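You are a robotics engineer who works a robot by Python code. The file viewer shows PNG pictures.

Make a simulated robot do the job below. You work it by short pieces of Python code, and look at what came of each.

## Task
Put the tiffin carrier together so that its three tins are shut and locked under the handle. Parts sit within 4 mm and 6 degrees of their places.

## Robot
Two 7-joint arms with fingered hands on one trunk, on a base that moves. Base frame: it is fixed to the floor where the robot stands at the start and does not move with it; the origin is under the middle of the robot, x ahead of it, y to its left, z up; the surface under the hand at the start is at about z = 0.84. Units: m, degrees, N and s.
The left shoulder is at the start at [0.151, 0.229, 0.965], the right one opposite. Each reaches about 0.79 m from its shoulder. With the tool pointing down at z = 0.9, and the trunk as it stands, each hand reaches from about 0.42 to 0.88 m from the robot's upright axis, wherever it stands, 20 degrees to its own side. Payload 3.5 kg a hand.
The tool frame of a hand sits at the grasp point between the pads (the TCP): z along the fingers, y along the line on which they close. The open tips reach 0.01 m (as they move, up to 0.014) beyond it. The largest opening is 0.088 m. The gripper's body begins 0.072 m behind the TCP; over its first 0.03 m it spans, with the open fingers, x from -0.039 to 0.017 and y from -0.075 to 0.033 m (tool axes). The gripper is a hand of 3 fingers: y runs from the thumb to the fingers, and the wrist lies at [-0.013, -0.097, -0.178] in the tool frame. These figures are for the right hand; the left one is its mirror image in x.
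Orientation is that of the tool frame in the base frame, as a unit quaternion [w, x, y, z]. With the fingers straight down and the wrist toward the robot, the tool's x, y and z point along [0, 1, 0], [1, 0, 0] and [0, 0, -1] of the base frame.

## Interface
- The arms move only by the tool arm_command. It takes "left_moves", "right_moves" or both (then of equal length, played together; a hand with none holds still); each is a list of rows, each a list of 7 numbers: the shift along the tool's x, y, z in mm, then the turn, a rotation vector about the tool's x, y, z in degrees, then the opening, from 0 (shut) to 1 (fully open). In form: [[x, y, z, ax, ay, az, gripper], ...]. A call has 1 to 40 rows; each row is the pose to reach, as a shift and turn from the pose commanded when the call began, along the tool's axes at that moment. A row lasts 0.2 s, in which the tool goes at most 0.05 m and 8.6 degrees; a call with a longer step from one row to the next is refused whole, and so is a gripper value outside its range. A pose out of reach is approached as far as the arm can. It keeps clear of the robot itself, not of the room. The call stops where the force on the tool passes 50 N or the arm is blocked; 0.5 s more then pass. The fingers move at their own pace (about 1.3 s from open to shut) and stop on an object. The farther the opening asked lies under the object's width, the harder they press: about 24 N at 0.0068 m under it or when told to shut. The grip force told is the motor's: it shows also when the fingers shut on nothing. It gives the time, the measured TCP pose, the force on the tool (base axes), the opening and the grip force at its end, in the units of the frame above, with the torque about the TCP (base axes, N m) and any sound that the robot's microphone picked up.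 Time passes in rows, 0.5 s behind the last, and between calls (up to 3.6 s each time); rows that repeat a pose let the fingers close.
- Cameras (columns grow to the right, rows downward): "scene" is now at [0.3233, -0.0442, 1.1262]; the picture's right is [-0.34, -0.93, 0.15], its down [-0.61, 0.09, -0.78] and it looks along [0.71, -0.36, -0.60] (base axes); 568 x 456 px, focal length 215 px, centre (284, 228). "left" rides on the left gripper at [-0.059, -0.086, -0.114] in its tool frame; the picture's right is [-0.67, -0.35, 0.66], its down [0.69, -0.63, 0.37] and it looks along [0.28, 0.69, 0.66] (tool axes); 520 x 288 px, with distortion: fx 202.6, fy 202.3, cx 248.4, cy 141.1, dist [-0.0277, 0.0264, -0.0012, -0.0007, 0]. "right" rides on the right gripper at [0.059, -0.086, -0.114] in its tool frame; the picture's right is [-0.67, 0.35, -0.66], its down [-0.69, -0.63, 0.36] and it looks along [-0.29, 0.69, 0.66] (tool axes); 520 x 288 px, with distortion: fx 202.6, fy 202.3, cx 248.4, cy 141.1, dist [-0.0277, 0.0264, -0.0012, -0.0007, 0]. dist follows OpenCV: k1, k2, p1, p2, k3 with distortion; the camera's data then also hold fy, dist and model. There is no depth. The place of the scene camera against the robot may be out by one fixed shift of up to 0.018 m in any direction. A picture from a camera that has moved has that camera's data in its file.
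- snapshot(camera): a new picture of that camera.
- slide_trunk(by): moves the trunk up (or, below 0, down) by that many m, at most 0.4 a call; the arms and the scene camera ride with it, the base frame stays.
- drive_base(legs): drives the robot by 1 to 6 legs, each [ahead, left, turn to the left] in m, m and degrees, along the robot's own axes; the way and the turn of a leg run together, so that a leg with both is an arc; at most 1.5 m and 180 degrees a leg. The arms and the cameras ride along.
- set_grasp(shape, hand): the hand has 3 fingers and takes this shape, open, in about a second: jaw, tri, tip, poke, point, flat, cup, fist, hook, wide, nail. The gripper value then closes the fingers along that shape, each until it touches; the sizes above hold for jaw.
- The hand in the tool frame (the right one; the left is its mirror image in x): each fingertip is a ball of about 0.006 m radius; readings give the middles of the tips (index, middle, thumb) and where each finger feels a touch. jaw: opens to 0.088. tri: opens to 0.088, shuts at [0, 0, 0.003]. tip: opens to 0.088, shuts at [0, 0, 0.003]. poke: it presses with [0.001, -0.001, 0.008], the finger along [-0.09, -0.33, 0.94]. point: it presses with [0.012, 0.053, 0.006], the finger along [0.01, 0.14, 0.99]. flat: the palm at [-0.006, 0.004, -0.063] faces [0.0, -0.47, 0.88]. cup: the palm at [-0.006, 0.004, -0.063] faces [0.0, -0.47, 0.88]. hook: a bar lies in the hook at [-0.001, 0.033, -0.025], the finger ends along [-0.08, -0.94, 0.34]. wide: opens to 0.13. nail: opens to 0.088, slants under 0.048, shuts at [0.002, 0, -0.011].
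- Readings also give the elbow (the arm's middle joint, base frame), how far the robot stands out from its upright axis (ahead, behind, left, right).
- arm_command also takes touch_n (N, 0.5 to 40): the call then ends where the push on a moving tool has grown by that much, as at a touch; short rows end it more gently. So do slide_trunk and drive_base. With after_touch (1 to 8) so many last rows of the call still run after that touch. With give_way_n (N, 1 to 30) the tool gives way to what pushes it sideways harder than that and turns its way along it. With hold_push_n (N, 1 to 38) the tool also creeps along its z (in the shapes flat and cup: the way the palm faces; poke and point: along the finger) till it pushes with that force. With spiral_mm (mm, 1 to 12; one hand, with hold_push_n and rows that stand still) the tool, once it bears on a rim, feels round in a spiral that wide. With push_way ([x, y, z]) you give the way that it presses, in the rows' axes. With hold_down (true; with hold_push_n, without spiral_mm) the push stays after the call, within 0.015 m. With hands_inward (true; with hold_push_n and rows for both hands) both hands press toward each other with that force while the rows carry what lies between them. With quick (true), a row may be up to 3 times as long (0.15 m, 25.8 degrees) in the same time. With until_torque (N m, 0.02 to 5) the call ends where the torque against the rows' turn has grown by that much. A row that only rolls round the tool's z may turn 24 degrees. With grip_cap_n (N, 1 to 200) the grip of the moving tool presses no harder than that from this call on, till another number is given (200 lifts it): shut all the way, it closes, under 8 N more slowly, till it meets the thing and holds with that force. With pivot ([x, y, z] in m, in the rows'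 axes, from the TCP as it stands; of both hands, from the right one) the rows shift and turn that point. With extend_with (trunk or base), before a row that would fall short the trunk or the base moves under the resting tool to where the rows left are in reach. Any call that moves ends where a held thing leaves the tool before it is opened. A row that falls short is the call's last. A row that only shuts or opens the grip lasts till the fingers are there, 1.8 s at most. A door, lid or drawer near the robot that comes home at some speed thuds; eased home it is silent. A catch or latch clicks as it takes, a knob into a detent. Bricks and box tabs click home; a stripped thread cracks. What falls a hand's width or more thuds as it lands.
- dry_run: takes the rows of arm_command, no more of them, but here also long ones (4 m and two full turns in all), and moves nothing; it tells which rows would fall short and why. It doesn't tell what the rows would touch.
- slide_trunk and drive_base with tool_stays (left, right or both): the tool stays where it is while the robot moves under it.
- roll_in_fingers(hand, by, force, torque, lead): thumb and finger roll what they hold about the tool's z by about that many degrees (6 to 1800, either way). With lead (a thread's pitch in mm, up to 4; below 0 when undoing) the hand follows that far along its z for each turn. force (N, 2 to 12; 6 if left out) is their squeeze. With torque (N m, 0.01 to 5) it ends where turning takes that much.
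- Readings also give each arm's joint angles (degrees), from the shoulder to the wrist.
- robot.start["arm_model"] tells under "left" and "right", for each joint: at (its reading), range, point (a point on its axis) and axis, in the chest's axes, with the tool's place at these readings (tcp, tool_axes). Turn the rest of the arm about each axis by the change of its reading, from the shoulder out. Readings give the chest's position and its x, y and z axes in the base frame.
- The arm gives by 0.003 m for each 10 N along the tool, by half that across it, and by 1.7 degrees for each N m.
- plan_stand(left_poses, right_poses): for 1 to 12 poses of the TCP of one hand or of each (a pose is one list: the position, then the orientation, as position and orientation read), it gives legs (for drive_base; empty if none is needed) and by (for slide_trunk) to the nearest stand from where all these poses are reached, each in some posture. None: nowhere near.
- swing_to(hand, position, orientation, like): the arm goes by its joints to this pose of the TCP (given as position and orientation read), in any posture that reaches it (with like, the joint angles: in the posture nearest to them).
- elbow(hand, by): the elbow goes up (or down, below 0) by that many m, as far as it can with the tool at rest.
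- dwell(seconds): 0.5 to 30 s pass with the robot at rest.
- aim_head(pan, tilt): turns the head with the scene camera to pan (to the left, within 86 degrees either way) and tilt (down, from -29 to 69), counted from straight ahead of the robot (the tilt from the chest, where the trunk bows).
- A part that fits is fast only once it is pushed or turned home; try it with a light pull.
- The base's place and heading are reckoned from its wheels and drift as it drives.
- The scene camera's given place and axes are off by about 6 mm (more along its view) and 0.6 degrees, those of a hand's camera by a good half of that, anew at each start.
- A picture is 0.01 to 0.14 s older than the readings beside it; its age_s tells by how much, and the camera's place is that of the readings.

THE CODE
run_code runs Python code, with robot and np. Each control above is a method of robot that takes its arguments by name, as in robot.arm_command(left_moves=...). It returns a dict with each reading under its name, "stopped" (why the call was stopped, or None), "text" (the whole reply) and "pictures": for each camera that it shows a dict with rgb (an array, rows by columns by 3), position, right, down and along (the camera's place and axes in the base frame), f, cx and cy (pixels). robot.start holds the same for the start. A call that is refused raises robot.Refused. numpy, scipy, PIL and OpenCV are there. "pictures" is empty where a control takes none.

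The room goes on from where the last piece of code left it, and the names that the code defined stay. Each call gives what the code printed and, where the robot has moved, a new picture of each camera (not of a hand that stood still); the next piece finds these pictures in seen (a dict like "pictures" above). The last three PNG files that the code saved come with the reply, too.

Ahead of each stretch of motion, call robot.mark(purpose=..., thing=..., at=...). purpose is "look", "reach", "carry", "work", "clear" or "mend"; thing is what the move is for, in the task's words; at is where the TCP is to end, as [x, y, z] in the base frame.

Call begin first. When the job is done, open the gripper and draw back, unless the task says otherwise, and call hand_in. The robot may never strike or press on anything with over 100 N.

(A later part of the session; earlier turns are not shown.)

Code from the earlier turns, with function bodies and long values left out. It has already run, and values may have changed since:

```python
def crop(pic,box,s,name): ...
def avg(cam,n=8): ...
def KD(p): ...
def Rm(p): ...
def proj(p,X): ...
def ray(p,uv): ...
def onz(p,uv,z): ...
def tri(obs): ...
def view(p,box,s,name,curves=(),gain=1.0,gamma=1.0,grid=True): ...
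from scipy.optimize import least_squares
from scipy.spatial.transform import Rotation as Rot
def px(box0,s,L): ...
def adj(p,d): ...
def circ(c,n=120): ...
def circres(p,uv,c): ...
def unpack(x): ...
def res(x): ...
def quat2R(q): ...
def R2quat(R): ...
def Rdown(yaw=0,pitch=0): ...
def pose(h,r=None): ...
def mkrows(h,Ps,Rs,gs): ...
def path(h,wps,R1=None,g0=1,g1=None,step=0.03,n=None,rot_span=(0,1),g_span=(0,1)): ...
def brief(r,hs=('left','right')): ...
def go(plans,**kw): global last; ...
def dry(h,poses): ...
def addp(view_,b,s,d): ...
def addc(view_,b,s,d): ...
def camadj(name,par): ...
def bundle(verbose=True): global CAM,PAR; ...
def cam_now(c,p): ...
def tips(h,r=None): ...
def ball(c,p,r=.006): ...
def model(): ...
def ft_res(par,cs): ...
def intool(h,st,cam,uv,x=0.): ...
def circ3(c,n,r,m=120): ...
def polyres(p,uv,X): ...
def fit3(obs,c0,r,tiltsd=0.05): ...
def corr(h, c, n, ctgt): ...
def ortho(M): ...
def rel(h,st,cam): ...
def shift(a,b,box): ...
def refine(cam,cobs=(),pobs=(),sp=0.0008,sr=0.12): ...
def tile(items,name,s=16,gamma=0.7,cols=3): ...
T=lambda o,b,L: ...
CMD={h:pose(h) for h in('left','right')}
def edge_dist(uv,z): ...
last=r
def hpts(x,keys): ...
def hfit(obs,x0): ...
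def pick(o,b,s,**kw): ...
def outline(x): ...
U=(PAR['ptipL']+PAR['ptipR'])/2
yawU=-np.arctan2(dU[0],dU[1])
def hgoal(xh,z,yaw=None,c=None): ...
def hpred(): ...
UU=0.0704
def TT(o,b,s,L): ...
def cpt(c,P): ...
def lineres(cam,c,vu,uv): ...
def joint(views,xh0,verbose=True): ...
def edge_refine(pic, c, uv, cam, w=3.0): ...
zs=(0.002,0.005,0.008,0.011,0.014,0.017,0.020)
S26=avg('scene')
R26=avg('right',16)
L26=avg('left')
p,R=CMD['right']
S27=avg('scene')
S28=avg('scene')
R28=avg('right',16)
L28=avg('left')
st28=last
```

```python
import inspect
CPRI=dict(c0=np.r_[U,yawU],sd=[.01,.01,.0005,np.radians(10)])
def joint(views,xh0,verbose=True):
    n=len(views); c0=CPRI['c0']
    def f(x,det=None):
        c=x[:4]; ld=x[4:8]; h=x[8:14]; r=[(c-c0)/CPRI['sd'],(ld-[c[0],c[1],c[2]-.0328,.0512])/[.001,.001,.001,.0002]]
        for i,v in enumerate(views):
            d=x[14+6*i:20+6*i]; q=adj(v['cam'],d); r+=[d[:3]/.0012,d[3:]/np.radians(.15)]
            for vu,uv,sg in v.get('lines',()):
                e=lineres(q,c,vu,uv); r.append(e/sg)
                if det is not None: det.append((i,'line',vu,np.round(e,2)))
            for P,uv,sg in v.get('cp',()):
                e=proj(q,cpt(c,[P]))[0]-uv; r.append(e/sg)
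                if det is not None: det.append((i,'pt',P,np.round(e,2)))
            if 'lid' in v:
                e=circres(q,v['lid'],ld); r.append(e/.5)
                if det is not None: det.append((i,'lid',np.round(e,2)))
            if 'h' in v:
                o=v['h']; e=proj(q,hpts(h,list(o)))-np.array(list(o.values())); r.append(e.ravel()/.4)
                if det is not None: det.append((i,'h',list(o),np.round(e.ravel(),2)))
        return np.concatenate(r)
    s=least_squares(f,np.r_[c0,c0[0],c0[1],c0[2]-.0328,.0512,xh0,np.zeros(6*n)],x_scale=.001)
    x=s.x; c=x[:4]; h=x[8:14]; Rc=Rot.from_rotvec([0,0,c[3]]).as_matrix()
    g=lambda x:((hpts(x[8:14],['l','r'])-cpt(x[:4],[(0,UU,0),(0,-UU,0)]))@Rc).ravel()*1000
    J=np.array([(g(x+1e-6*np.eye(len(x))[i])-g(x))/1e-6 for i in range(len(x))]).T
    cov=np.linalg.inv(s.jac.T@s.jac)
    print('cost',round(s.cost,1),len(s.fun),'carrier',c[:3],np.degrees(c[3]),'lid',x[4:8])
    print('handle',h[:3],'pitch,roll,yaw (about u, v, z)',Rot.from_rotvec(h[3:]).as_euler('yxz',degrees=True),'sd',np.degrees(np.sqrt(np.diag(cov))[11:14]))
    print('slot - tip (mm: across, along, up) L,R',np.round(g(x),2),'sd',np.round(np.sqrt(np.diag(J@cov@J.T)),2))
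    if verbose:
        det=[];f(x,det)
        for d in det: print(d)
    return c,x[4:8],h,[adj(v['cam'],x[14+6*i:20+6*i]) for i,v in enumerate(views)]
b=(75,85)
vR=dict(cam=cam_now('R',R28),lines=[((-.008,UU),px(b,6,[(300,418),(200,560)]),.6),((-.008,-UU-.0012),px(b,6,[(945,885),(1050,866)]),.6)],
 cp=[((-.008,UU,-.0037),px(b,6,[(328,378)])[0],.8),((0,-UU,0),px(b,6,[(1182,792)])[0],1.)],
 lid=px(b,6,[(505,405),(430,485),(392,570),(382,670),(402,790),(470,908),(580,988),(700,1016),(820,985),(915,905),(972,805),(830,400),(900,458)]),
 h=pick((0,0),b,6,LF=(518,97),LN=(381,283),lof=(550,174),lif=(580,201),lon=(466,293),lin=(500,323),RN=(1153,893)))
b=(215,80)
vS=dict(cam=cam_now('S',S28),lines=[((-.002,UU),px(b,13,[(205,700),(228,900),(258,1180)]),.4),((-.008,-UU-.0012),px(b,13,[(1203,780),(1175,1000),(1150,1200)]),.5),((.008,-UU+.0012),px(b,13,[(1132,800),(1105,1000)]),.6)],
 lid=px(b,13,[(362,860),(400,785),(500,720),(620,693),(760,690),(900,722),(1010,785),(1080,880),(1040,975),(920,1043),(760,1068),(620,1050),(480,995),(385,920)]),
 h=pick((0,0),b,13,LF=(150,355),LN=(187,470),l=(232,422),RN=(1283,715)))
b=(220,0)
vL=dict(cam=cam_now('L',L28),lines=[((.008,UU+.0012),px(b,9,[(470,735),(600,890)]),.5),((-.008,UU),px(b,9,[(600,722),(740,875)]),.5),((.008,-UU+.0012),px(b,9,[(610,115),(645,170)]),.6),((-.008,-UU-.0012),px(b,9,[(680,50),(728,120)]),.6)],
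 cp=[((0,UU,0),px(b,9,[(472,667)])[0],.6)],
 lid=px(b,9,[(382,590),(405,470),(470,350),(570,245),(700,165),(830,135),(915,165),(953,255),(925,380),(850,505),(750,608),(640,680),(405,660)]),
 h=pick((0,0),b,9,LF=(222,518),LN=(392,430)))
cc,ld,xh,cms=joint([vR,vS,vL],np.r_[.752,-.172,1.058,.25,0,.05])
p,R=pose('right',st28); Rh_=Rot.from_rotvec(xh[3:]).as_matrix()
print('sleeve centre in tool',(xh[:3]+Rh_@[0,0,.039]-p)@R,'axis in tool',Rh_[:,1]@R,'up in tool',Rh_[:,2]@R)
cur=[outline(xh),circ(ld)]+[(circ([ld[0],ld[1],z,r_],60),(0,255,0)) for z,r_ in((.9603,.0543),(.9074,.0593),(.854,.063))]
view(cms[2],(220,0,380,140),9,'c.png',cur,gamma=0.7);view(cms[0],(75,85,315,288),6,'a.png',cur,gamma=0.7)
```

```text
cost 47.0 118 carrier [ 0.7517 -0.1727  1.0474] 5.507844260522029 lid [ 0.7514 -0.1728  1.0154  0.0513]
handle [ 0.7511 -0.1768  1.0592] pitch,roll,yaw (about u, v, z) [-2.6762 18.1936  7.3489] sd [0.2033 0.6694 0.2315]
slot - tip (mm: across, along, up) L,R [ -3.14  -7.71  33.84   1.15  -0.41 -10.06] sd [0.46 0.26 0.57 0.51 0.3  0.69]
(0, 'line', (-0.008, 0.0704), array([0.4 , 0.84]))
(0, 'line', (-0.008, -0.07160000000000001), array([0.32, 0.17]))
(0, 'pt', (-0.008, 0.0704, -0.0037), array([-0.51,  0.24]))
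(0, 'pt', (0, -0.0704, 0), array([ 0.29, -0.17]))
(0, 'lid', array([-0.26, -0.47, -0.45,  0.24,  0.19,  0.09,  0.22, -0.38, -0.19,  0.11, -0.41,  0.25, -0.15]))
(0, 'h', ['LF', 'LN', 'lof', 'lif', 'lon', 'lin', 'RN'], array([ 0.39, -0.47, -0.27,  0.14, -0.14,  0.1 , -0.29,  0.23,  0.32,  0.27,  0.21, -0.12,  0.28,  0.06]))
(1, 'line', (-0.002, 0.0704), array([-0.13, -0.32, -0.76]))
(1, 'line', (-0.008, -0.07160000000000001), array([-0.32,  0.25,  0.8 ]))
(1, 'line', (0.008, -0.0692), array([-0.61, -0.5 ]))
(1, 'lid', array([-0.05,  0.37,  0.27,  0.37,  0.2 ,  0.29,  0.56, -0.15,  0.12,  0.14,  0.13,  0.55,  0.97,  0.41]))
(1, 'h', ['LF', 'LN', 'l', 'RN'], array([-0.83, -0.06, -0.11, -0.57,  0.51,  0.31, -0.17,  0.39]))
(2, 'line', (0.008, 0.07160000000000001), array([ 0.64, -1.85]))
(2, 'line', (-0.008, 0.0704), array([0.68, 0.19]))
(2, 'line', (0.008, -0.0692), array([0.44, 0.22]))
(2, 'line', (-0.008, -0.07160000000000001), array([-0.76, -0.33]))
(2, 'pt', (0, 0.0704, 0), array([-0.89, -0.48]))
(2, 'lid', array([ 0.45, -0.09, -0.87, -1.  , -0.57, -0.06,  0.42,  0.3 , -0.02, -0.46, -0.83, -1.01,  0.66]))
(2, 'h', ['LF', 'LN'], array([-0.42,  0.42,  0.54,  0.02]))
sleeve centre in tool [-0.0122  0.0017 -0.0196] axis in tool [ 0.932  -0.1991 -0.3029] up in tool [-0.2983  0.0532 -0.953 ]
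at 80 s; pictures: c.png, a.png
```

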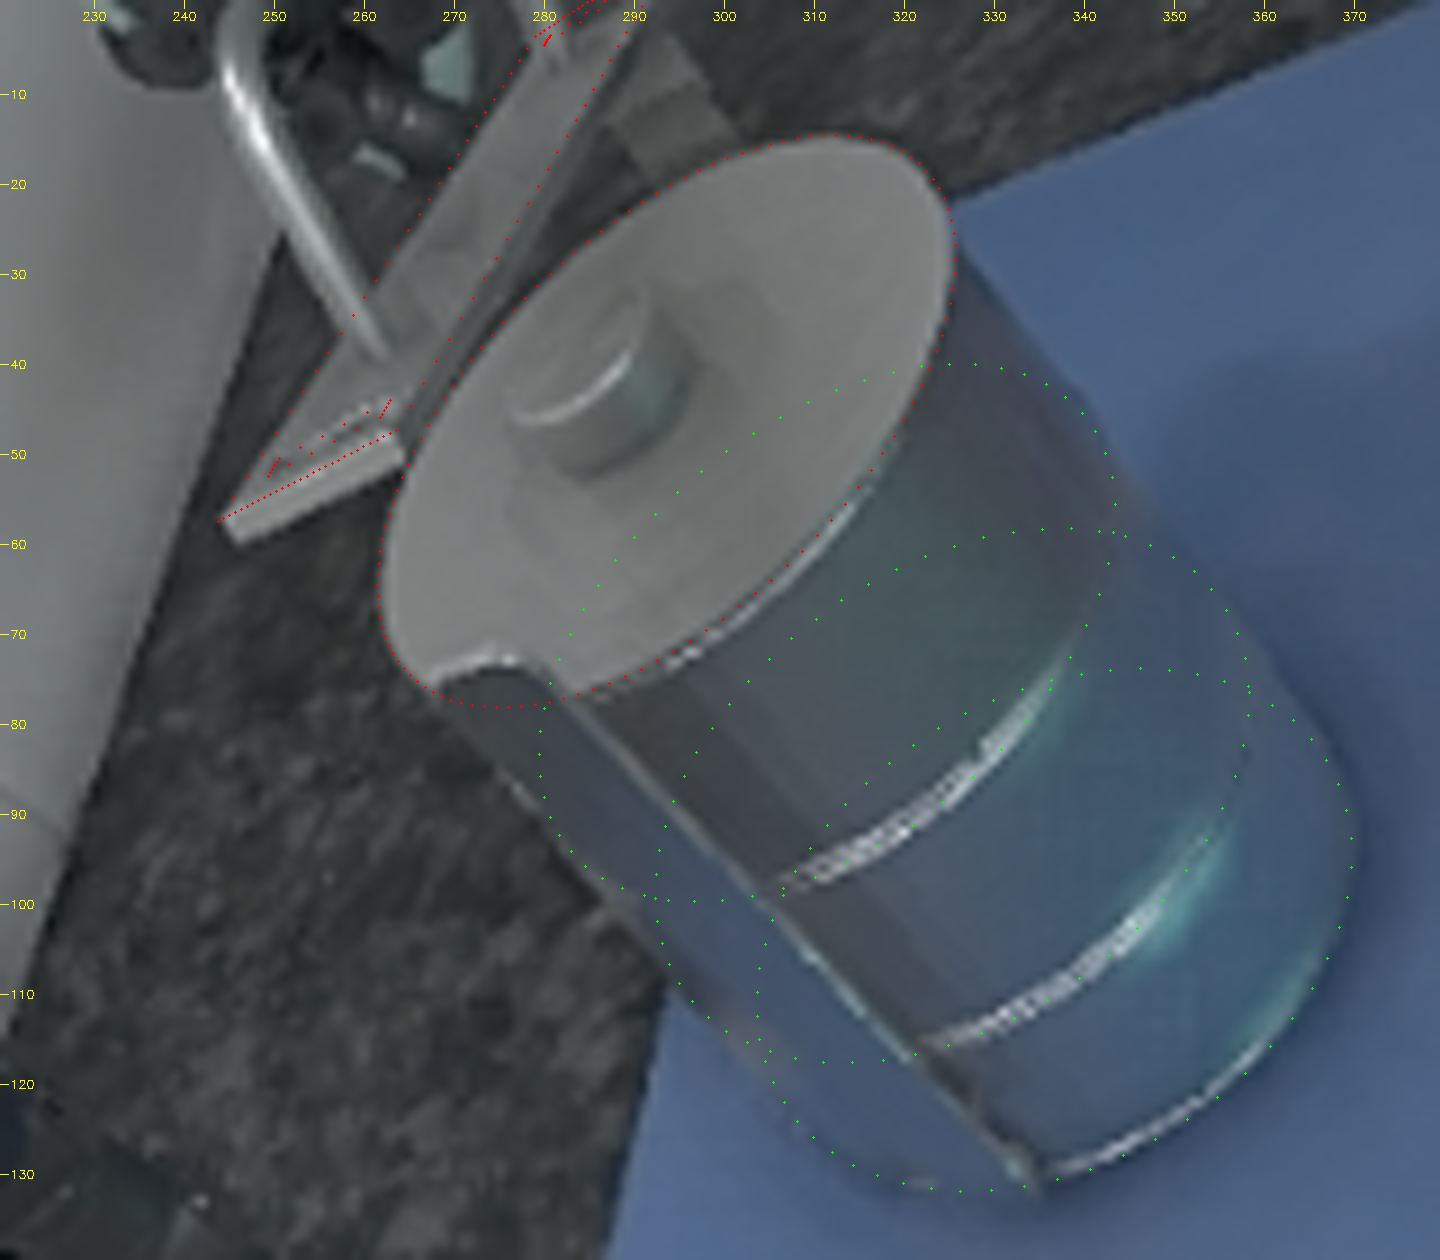

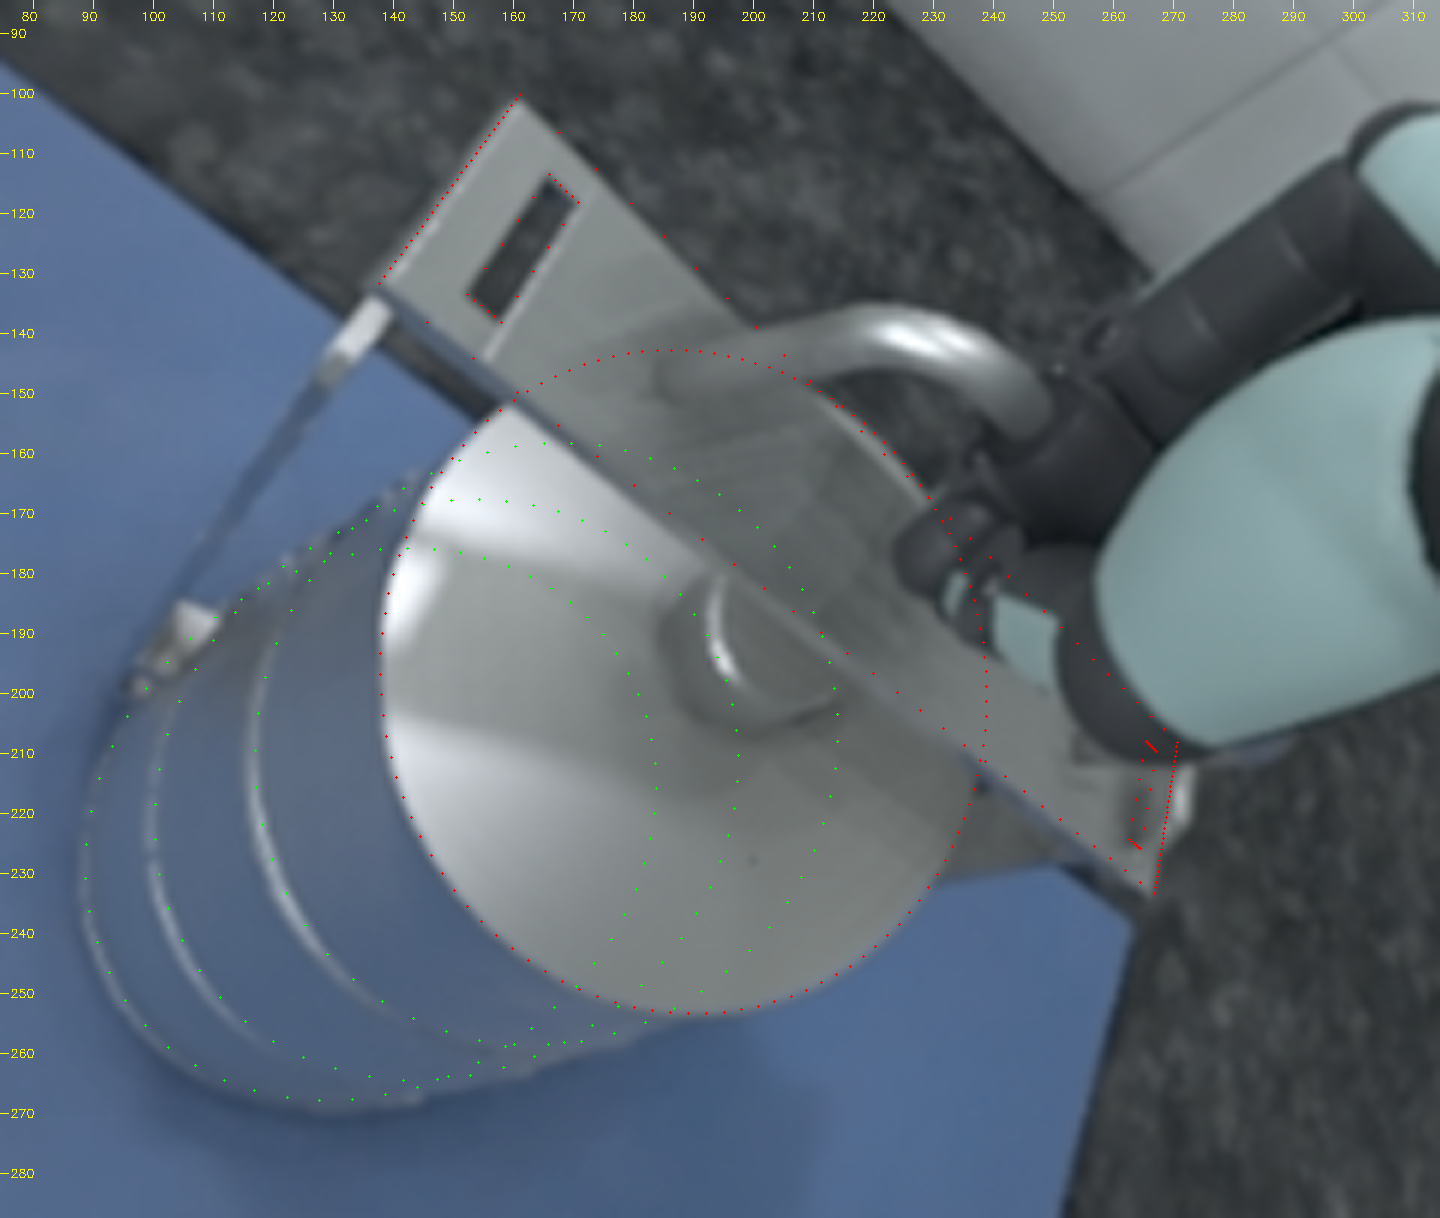

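```python
robot.mark(purpose='mend',thing='handle',at=[0.752,-0.16,1.06])
def swing(xh,cc,rz,lz,n,dacross=0.,dalong=0.,keep=True):
    # handle poses: the right slot slides to rz, the left one to lz (mm over the tips); returns TCP poses
    p,R=CMD['right']; Ra=Rot.from_rotvec(xh[3:]).as_matrix(); piv=np.array([0,-UU,-.002]); a=xh[:3]+Ra@piv
    roll=np.arcsin((lz-rz)/1000/(2*UU)); Rb=Rot.from_euler('yxz',[0,roll,cc[3]]).as_matrix()
    b=cpt(cc,[(dacross,-UU+dalong,rz/1000-.002)])[0]
    rv=Rot.from_matrix(Rb@Ra.T).as_rotvec(); Ps=[];Rs=[]
    for k in range(1,n+1):
        u=k/n; u=.6*(.5-.5*np.cos(np.pi*u))+.4*u; D=Rot.from_rotvec(rv*u).as_matrix()
        Ps.append(a+(b-a)*u**1.5+D@(p-a)); Rs.append(D@R)
    print('pivot move mm',np.round((b-a)*1000,2),'turn',np.degrees(rv),'TCP',Ps[-1])
    return Ps,Rs,[0]*n
CMD['right']=pose('right')
pr=swing(xh,cc,-5,9,8,dacross=0.0006)
d=robot.dry_run(right_moves=mkrows('right',*pr))['text']; print(d)
p0_,R0_=CMD['right']; relp=(xh[:3]-p0_)@R0_; relR=R0_.T@Rot.from_rotvec(xh[3:]).as_matrix()
CPRI.update(c0=cc.copy(),sd=[.003,.003,.0005,np.radians(3)])
if d.startswith('every'):
    r=go({'right':pr},touch_n=5)
    S29=avg('scene');R29=avg('right',16);L29=avg('left');st29=last
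    view(cam_now('R',R29),(75,85,315,288),6,'a.png',gamma=0.7)
    view(cam_now('S',S29),(215,80,325,175),13,'b.png',gamma=0.7)
    view(cam_now('L',L29),(220,0,380,140),9,'c.png',gamma=0.7)
```

```text
pivot move mm [-0.62 -0.18  4.99] turn [-12.7003   1.2091  -1.2783] TCP [ 0.7526 -0.169   1.0664]
every row is in reach
right fingertips at the last pose, as now bent (base frame): [[0.751, -0.163, 1.063], [0.754, -0.175, 1.065], [0.751, -0.17, 1.067]]
t 81.9 stopped: None
   right_position: [0.7513, -0.1682, 1.0655]
   right_orientation: [0.08, 0.739, 0.666, -0.062]
   right_contact_force: [0.6, 0.4, -0.7]
   right_ft_torque: [0.01, 0.04, -0.01]
   right_finger_gap: 0.0012
   right_grasp_force: 24.1
   right_shape: wide
   right_fingertips: [[0.0054, -0.0031, 0.0014], [-0.0066, 0.0026, 0.0016], [-0.0017, -0.0014, -0.0007]]
   right_touch: [[0.0051, 0.0057, -0.021], -, [-0.001, -0.0073, -0.0206]]
   right_joint angles: [111.9, 46.3, -59.6, 94.9, 115.0, -137.1, 118.3]
   right_elbow: [0.5581, -0.3927, 1.1515]
   right joints allow a turn about the tool's z of: [70.0, -110.0]
   trunk travel left (down, up): [-0.144, 0.311]
   robot x, y, heading: [0.1697, -0.079, 0.3]
   chest position: [0.2212, -0.0763, 1.0604]
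   head pan, tilt: [-13.9, 36.1]
at 82 s; pictures: scene, right, a.png, b.png, c.png
```

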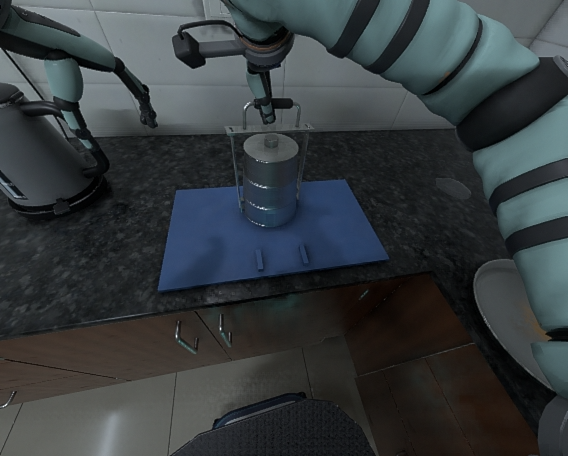

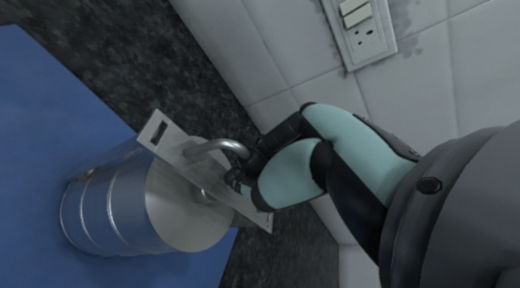

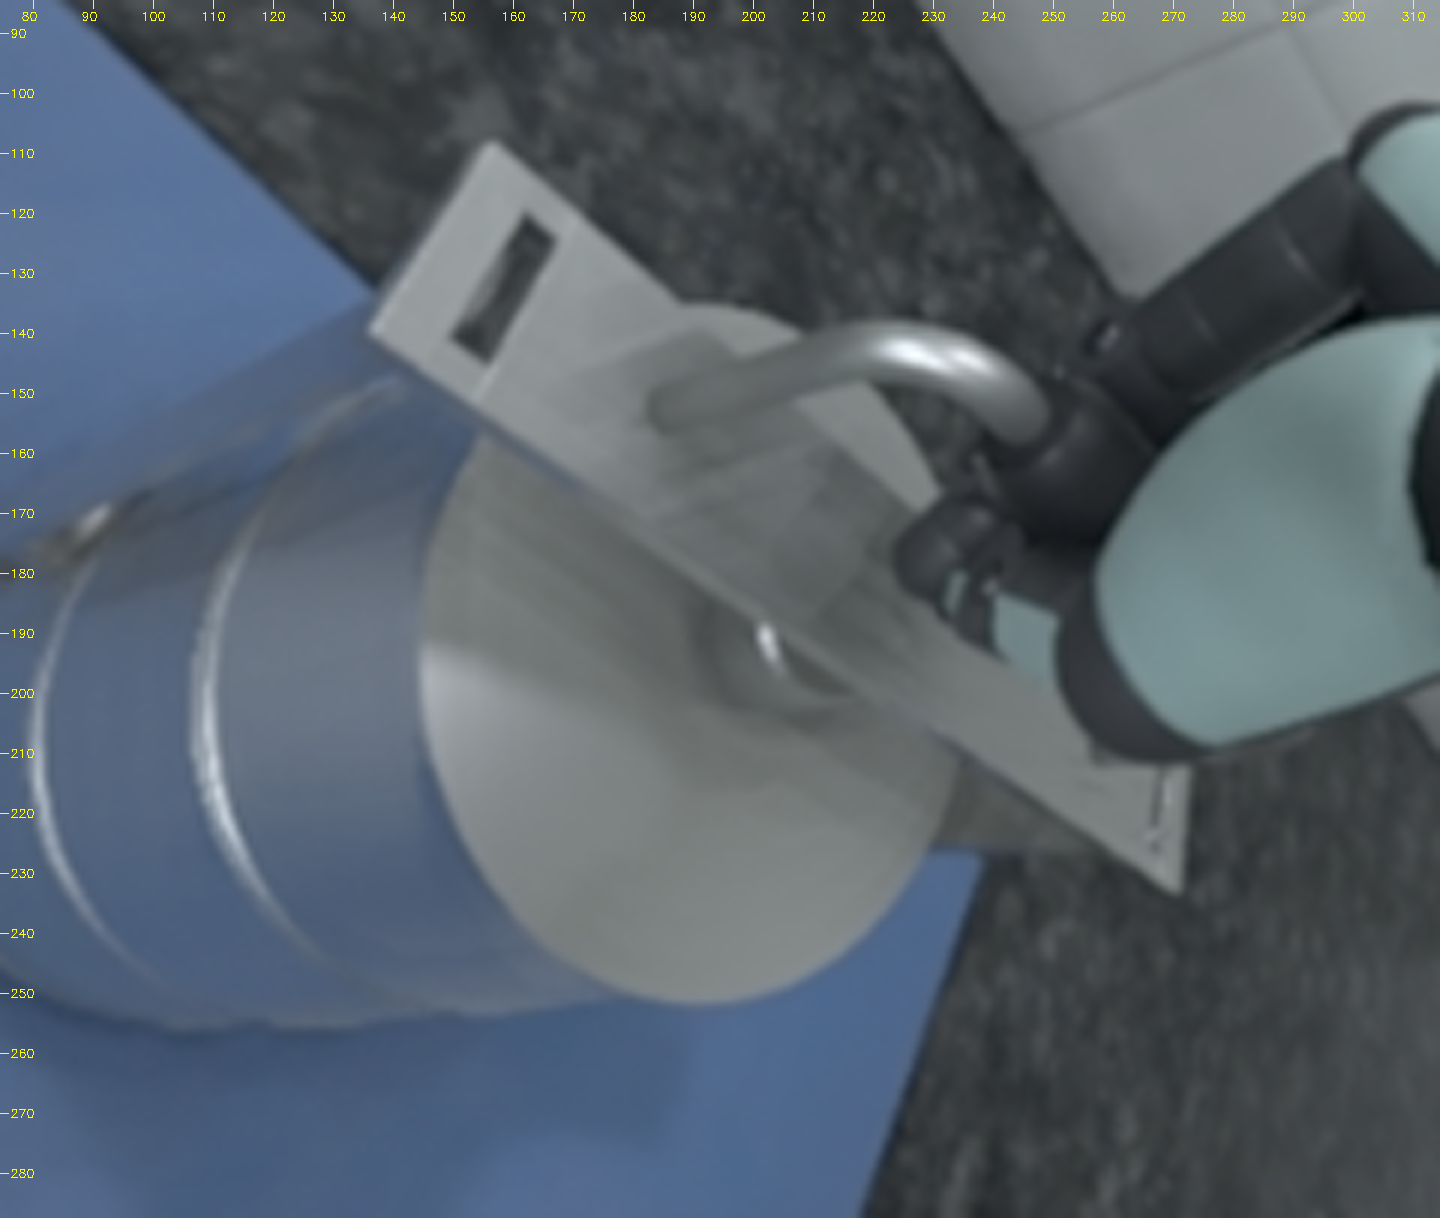

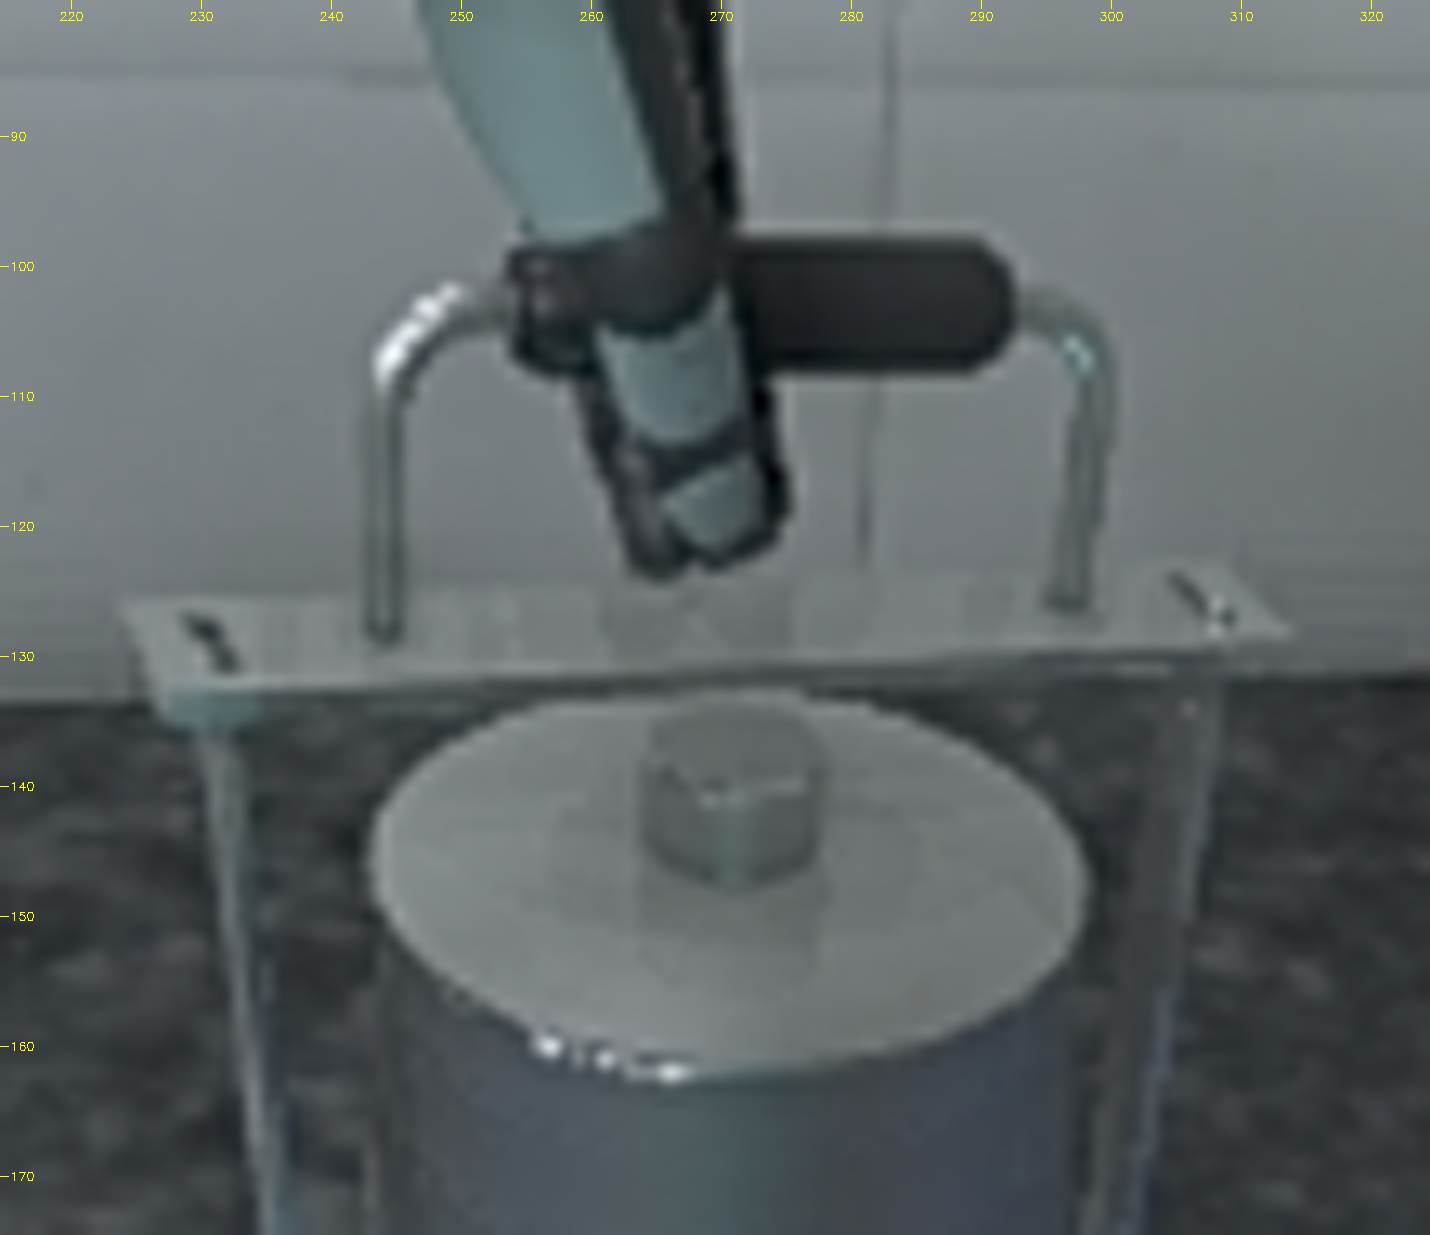

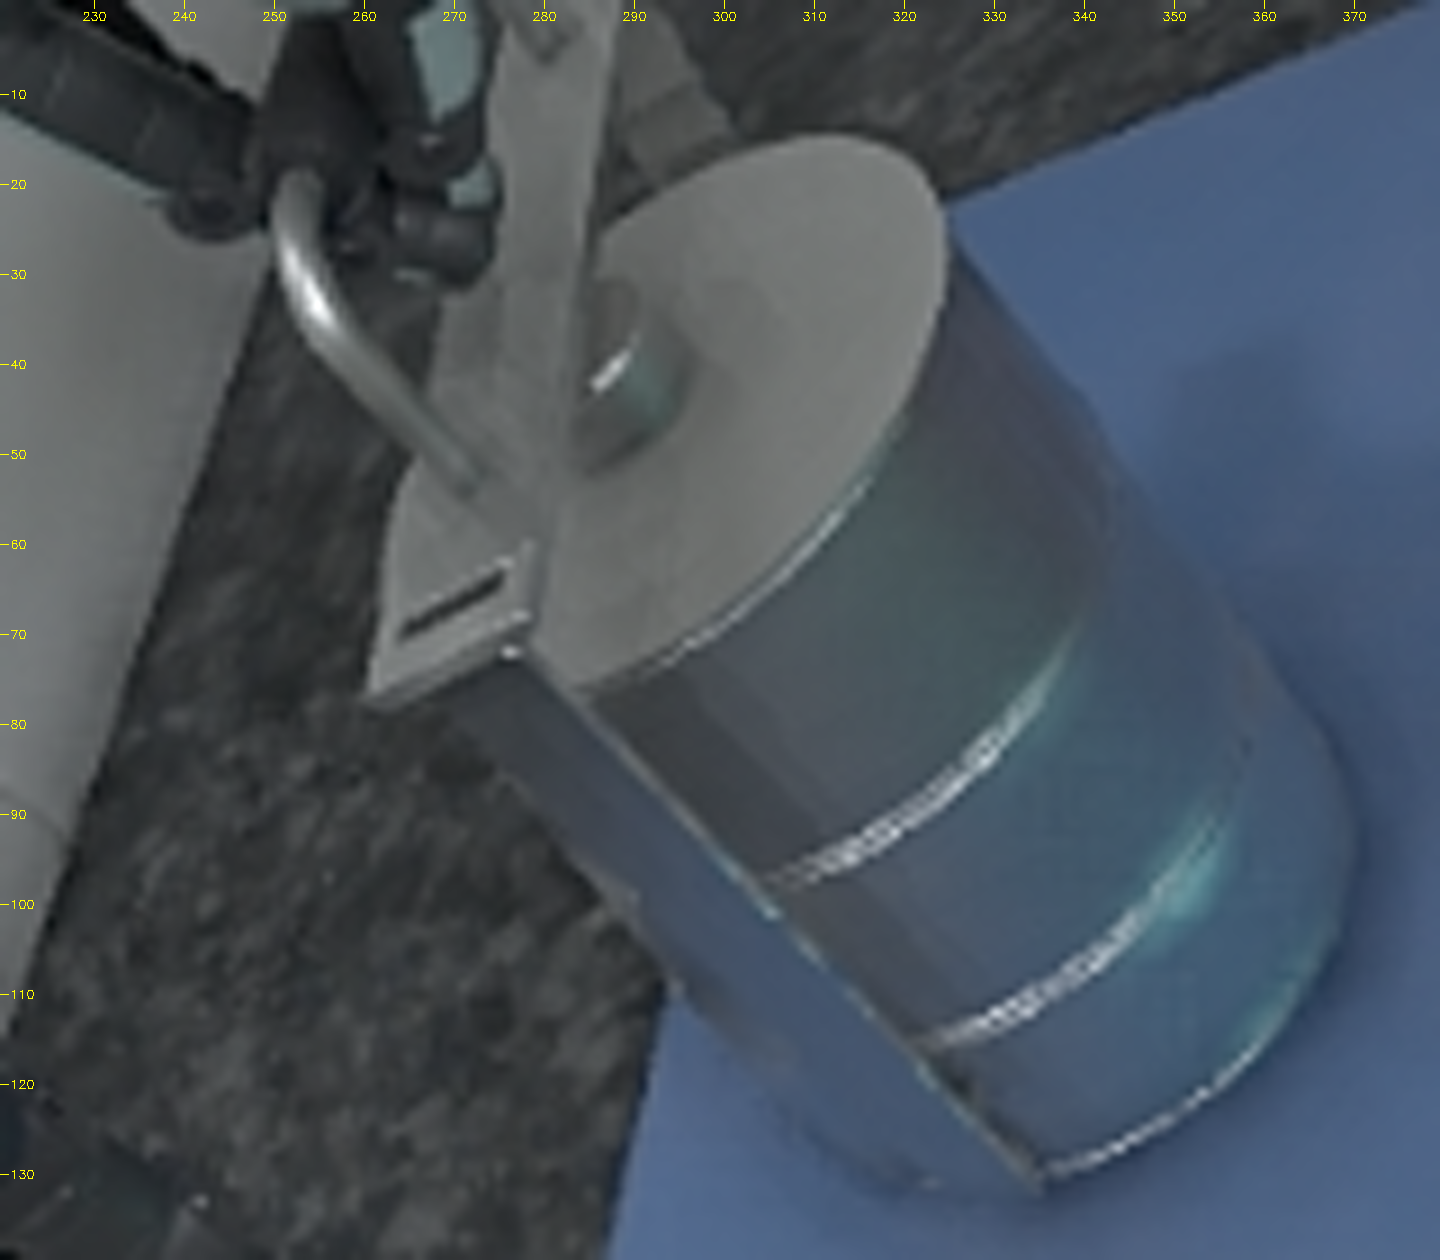

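```python
b=(75,85)
vR=dict(cam=cam_now('R',R29),lines=[((.008,UU+.0012),px(b,6,[(250,365),(150,435)]),1.),((-.008,-UU-.0012),px(b,6,[(945,851),(1060,850)]),.6)],
 lid=px(b,6,[(478,445),(438,530),(420,660),(440,790),(500,905),(590,980),(700,1006),(810,978),(900,900),(955,780),(720,303),(790,325),(870,385),(930,480)]),
 h=pick((0,0),b,6,LF=(493,138),LN=(366,331),lof=(526,209),lif=(559,237),lon=(449,337),lin=(487,369),RN=(1182,897)))
b=(215,80)
vS=dict(cam=cam_now('S',S29),lines=[((0,UU),px(b,13,[(220,780),(245,1000),(272,1200)]),.4),((-.008,-UU-.0012),px(b,13,[(1216,740),(1182,1000),(1152,1200)]),.5),((.008,-UU+.0012),px(b,13,[(1140,800),(1108,1000)]),.6)],
 lid=px(b,13,[(370,865),(405,785),(500,725),(900,722),(1010,778),(1088,880),(1048,975),(925,1045),(760,1072),(620,1055),(480,997),(390,925)]),
 h=pick((0,0),b,13,LF=(117,603),LN=(160,692),l=(214,641),RN=(1297,632),r=(1203,598)))
b=(220,0)
vL=dict(cam=cam_now('L',L29),lines=[((.008,UU+.0012),px(b,9,[(470,745),(590,870)]),.7),((-.008,UU),px(b,9,[(600,722),(740,875)]),.5),((.008,-UU+.0012),px(b,9,[(612,120),(645,168)]),.6),((-.008,-UU-.0012),px(b,9,[(680,45),(725,120)]),.6)],
 lid=px(b,9,[(383,570),(400,490),(620,205),(700,162),(830,133),(912,163),(948,255),(922,375),(848,500),(750,603),(640,675)]),
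 h=pick((0,0),b,9,LF=(366,692),LN=(530,612),l=(453,603)))
cc,ld,xh,cms=joint([vR,vS,vL],hpred())
def tipbox(cc,s):
    t=np.linspace(0,1,6)[:,None]; c=np.array([(-.0052,s*UU-.0012,0),(.0052,s*UU-.0012,0),(.0052,s*UU+.0012,0),(-.0052,s*UU+.0012,0)])
    return cpt(cc,np.concatenate([c[i]+(c[(i+1)%4]-c[i])*t for i in range(4)]))
cur=[(np.r_[tipbox(cc,1),tipbox(cc,-1)],(0,255,0))]
tile([(cms[0],(135,110,175,150),cur),(cms[0],(246,200,286,240),cur),(cms[2],(250,52,290,92),cur),(cms[1],(212,112,252,152),cur),(cms[1],(285,110,325,150),cur)],'a.png',s=13)
```

```text
cost 37.5 113 carrier [ 0.7518 -0.1731  1.0473] 5.539357218416518 lid [ 0.7514 -0.1736  1.0144  0.0513]
handle [ 0.7494 -0.173   1.0508] pitch,roll,yaw (about u, v, z) [2.7052 4.0842 7.5946] sd [0.2057 0.6958 0.2106]
slot - tip (mm: across, along, up) L,R [-4.91  0.04  8.52  0.11  0.69 -1.5 ] sd [0.63 0.42 0.8  0.53 0.42 0.82]
(0, 'line', (0.008, 0.07160000000000001), array([0.34, 2.47]))
(0, 'line', (-0.008, -0.07160000000000001), array([-0.12, -0.17]))
(0, 'lid', array([ 0.54,  0.16,  0.2 , -0.04, -0.24, -0.17, -0.01, -0.3 , -0.48,  0.25, -0.74, -0.34,  0.08,  0.81]))
(0, 'h', ['LF', 'LN', 'lof', 'lif', 'lon', 'lin', 'RN'], array([-0.08, -0.7 , -0.59,  0.45,  0.17,  0.66, -0.14,  0.36,  0.66,  0.34,  0.26, -0.69,  0.14, -0.02]))
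(1, 'line', (0, 0.0704), array([-0.16, -0.37, -0.23]))
(1, 'line', (-0.008, -0.07160000000000001), array([-0.17,  0.47,  0.66]))
(1, 'line', (0.008, -0.0692), array([-0.33, -0.58]))
(1, 'lid', array([-0.13,  0.1 ,  0.31,  0.38,  0.4 , -0.22,  0.16,  0.14, -0.1 ,  0.1 ,  0.54, -0.03]))
(1, 'h', ['LF', 'LN', 'l', 'RN', 'r'], array([-0.28, -0.18, -0.14,  0.11, -0.34,  0.13,  0.36,  0.31, -0.07,  0.04]))
(2, 'line', (0.008, 0.07160000000000001), array([-0.48, -1.31]))
(2, 'line', (-0.008, 0.0704), array([ 0.44, -0.03]))
(2, 'line', (0.008, -0.0692), array([0.44, 0.47]))
(2, 'line', (-0.008, -0.07160000000000001), array([-0.27, -0.42]))
(2, 'lid', array([ 0.32,  0.19, -1.04, -0.7 , -0.1 ,  0.53,  0.68,  0.2 , -0.33, -0.84, -1.01]))
(2, 'h', ['LF', 'LN', 'l'], array([-0.29,  0.73, -0.08, -0.12, -0.06,  0.02]))
at 82 s; pictures: a.png
```

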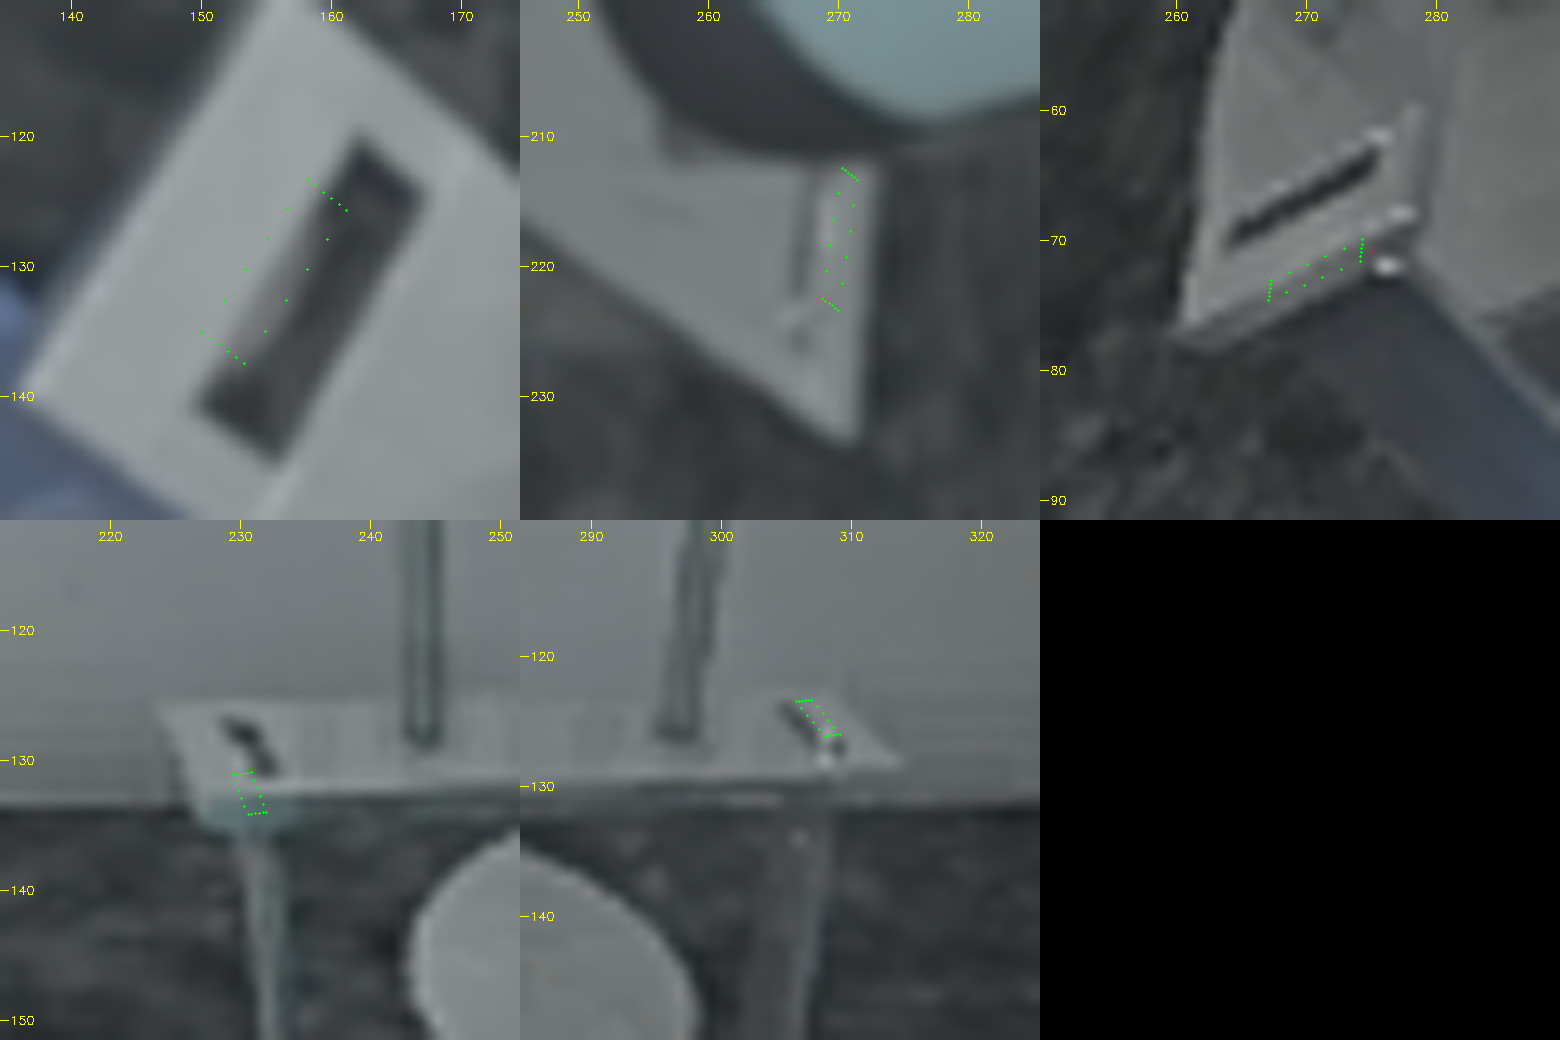

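```python
CMD['right']=pose('right')
p0_,R0_=CMD['right']; relp=(xh[:3]-p0_)@R0_; relR=R0_.T@Rot.from_rotvec(xh[3:]).as_matrix()
CPRI.update(c0=cc.copy(),sd=[.0015,.0015,.0005,np.radians(.6)])
xq=xh.copy(); e=Rot.from_rotvec(xh[3:]).as_euler('yxz'); e[0]*=.6; xq[3:]=Rot.from_euler('yxz',e).as_rotvec()
pr=swing(xq,cc,-4,6,3,dacross=0.0001,dalong=0.0005)
r=go({'right':pr},touch_n=5)
S30=avg('scene');R30=avg('right',16);L30=avg('left');st30=last
view(cam_now('R',R30),(75,85,315,288),6,'a.png',gamma=0.7)
view(cam_now('S',S30),(215,80,325,175),13,'b.png',gamma=0.7)
view(cam_now('L',L30),(220,0,380,140),9,'c.png',gamma=0.7)
```

```text
pivot move mm [ 0.06 -0.22 -2.5 ] turn [ 0.1738 -1.6098 -2.1706] TCP [ 0.7536 -0.1683  1.0631]
t 82.8 stopped: None
   right_position: [0.7535, -0.1674, 1.0632]
   right_orientation: [0.088, 0.754, 0.649, -0.053]
   right_contact_force: [0.6, -0.1, -0.1]
   right_ft_torque: [-0.01, 0.01, 0.02]
   right_finger_gap: 0.0012
   right_grasp_force: 23.9
   right_shape: wide
   right_fingertips: [[0.0054, -0.0031, 0.0014], [-0.0066, 0.0026, 0.0016], [-0.0017, -0.0014, -0.0007]]
   right_touch: [[0.0044, 0.0064, -0.0209], -, [-0.0014, -0.0073, -0.0208]]
   right_joint angles: [112.5, 46.3, -61.4, 95.4, 114.2, -137.3, 121.5]
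   right_elbow: [0.5589, -0.3933, 1.154]
   right joints allow a turn about the tool's z of: [70.0, -120.0]
   trunk travel left (down, up): [-0.144, 0.311]
   robot x, y, heading: [0.1697, -0.079, 0.3]
   chest position: [0.221, -0.0764, 1.0604]
   head pan, tilt: [-13.9, 36.1]
at 83 s; pictures: scene, a.png, b.png, c.png
```

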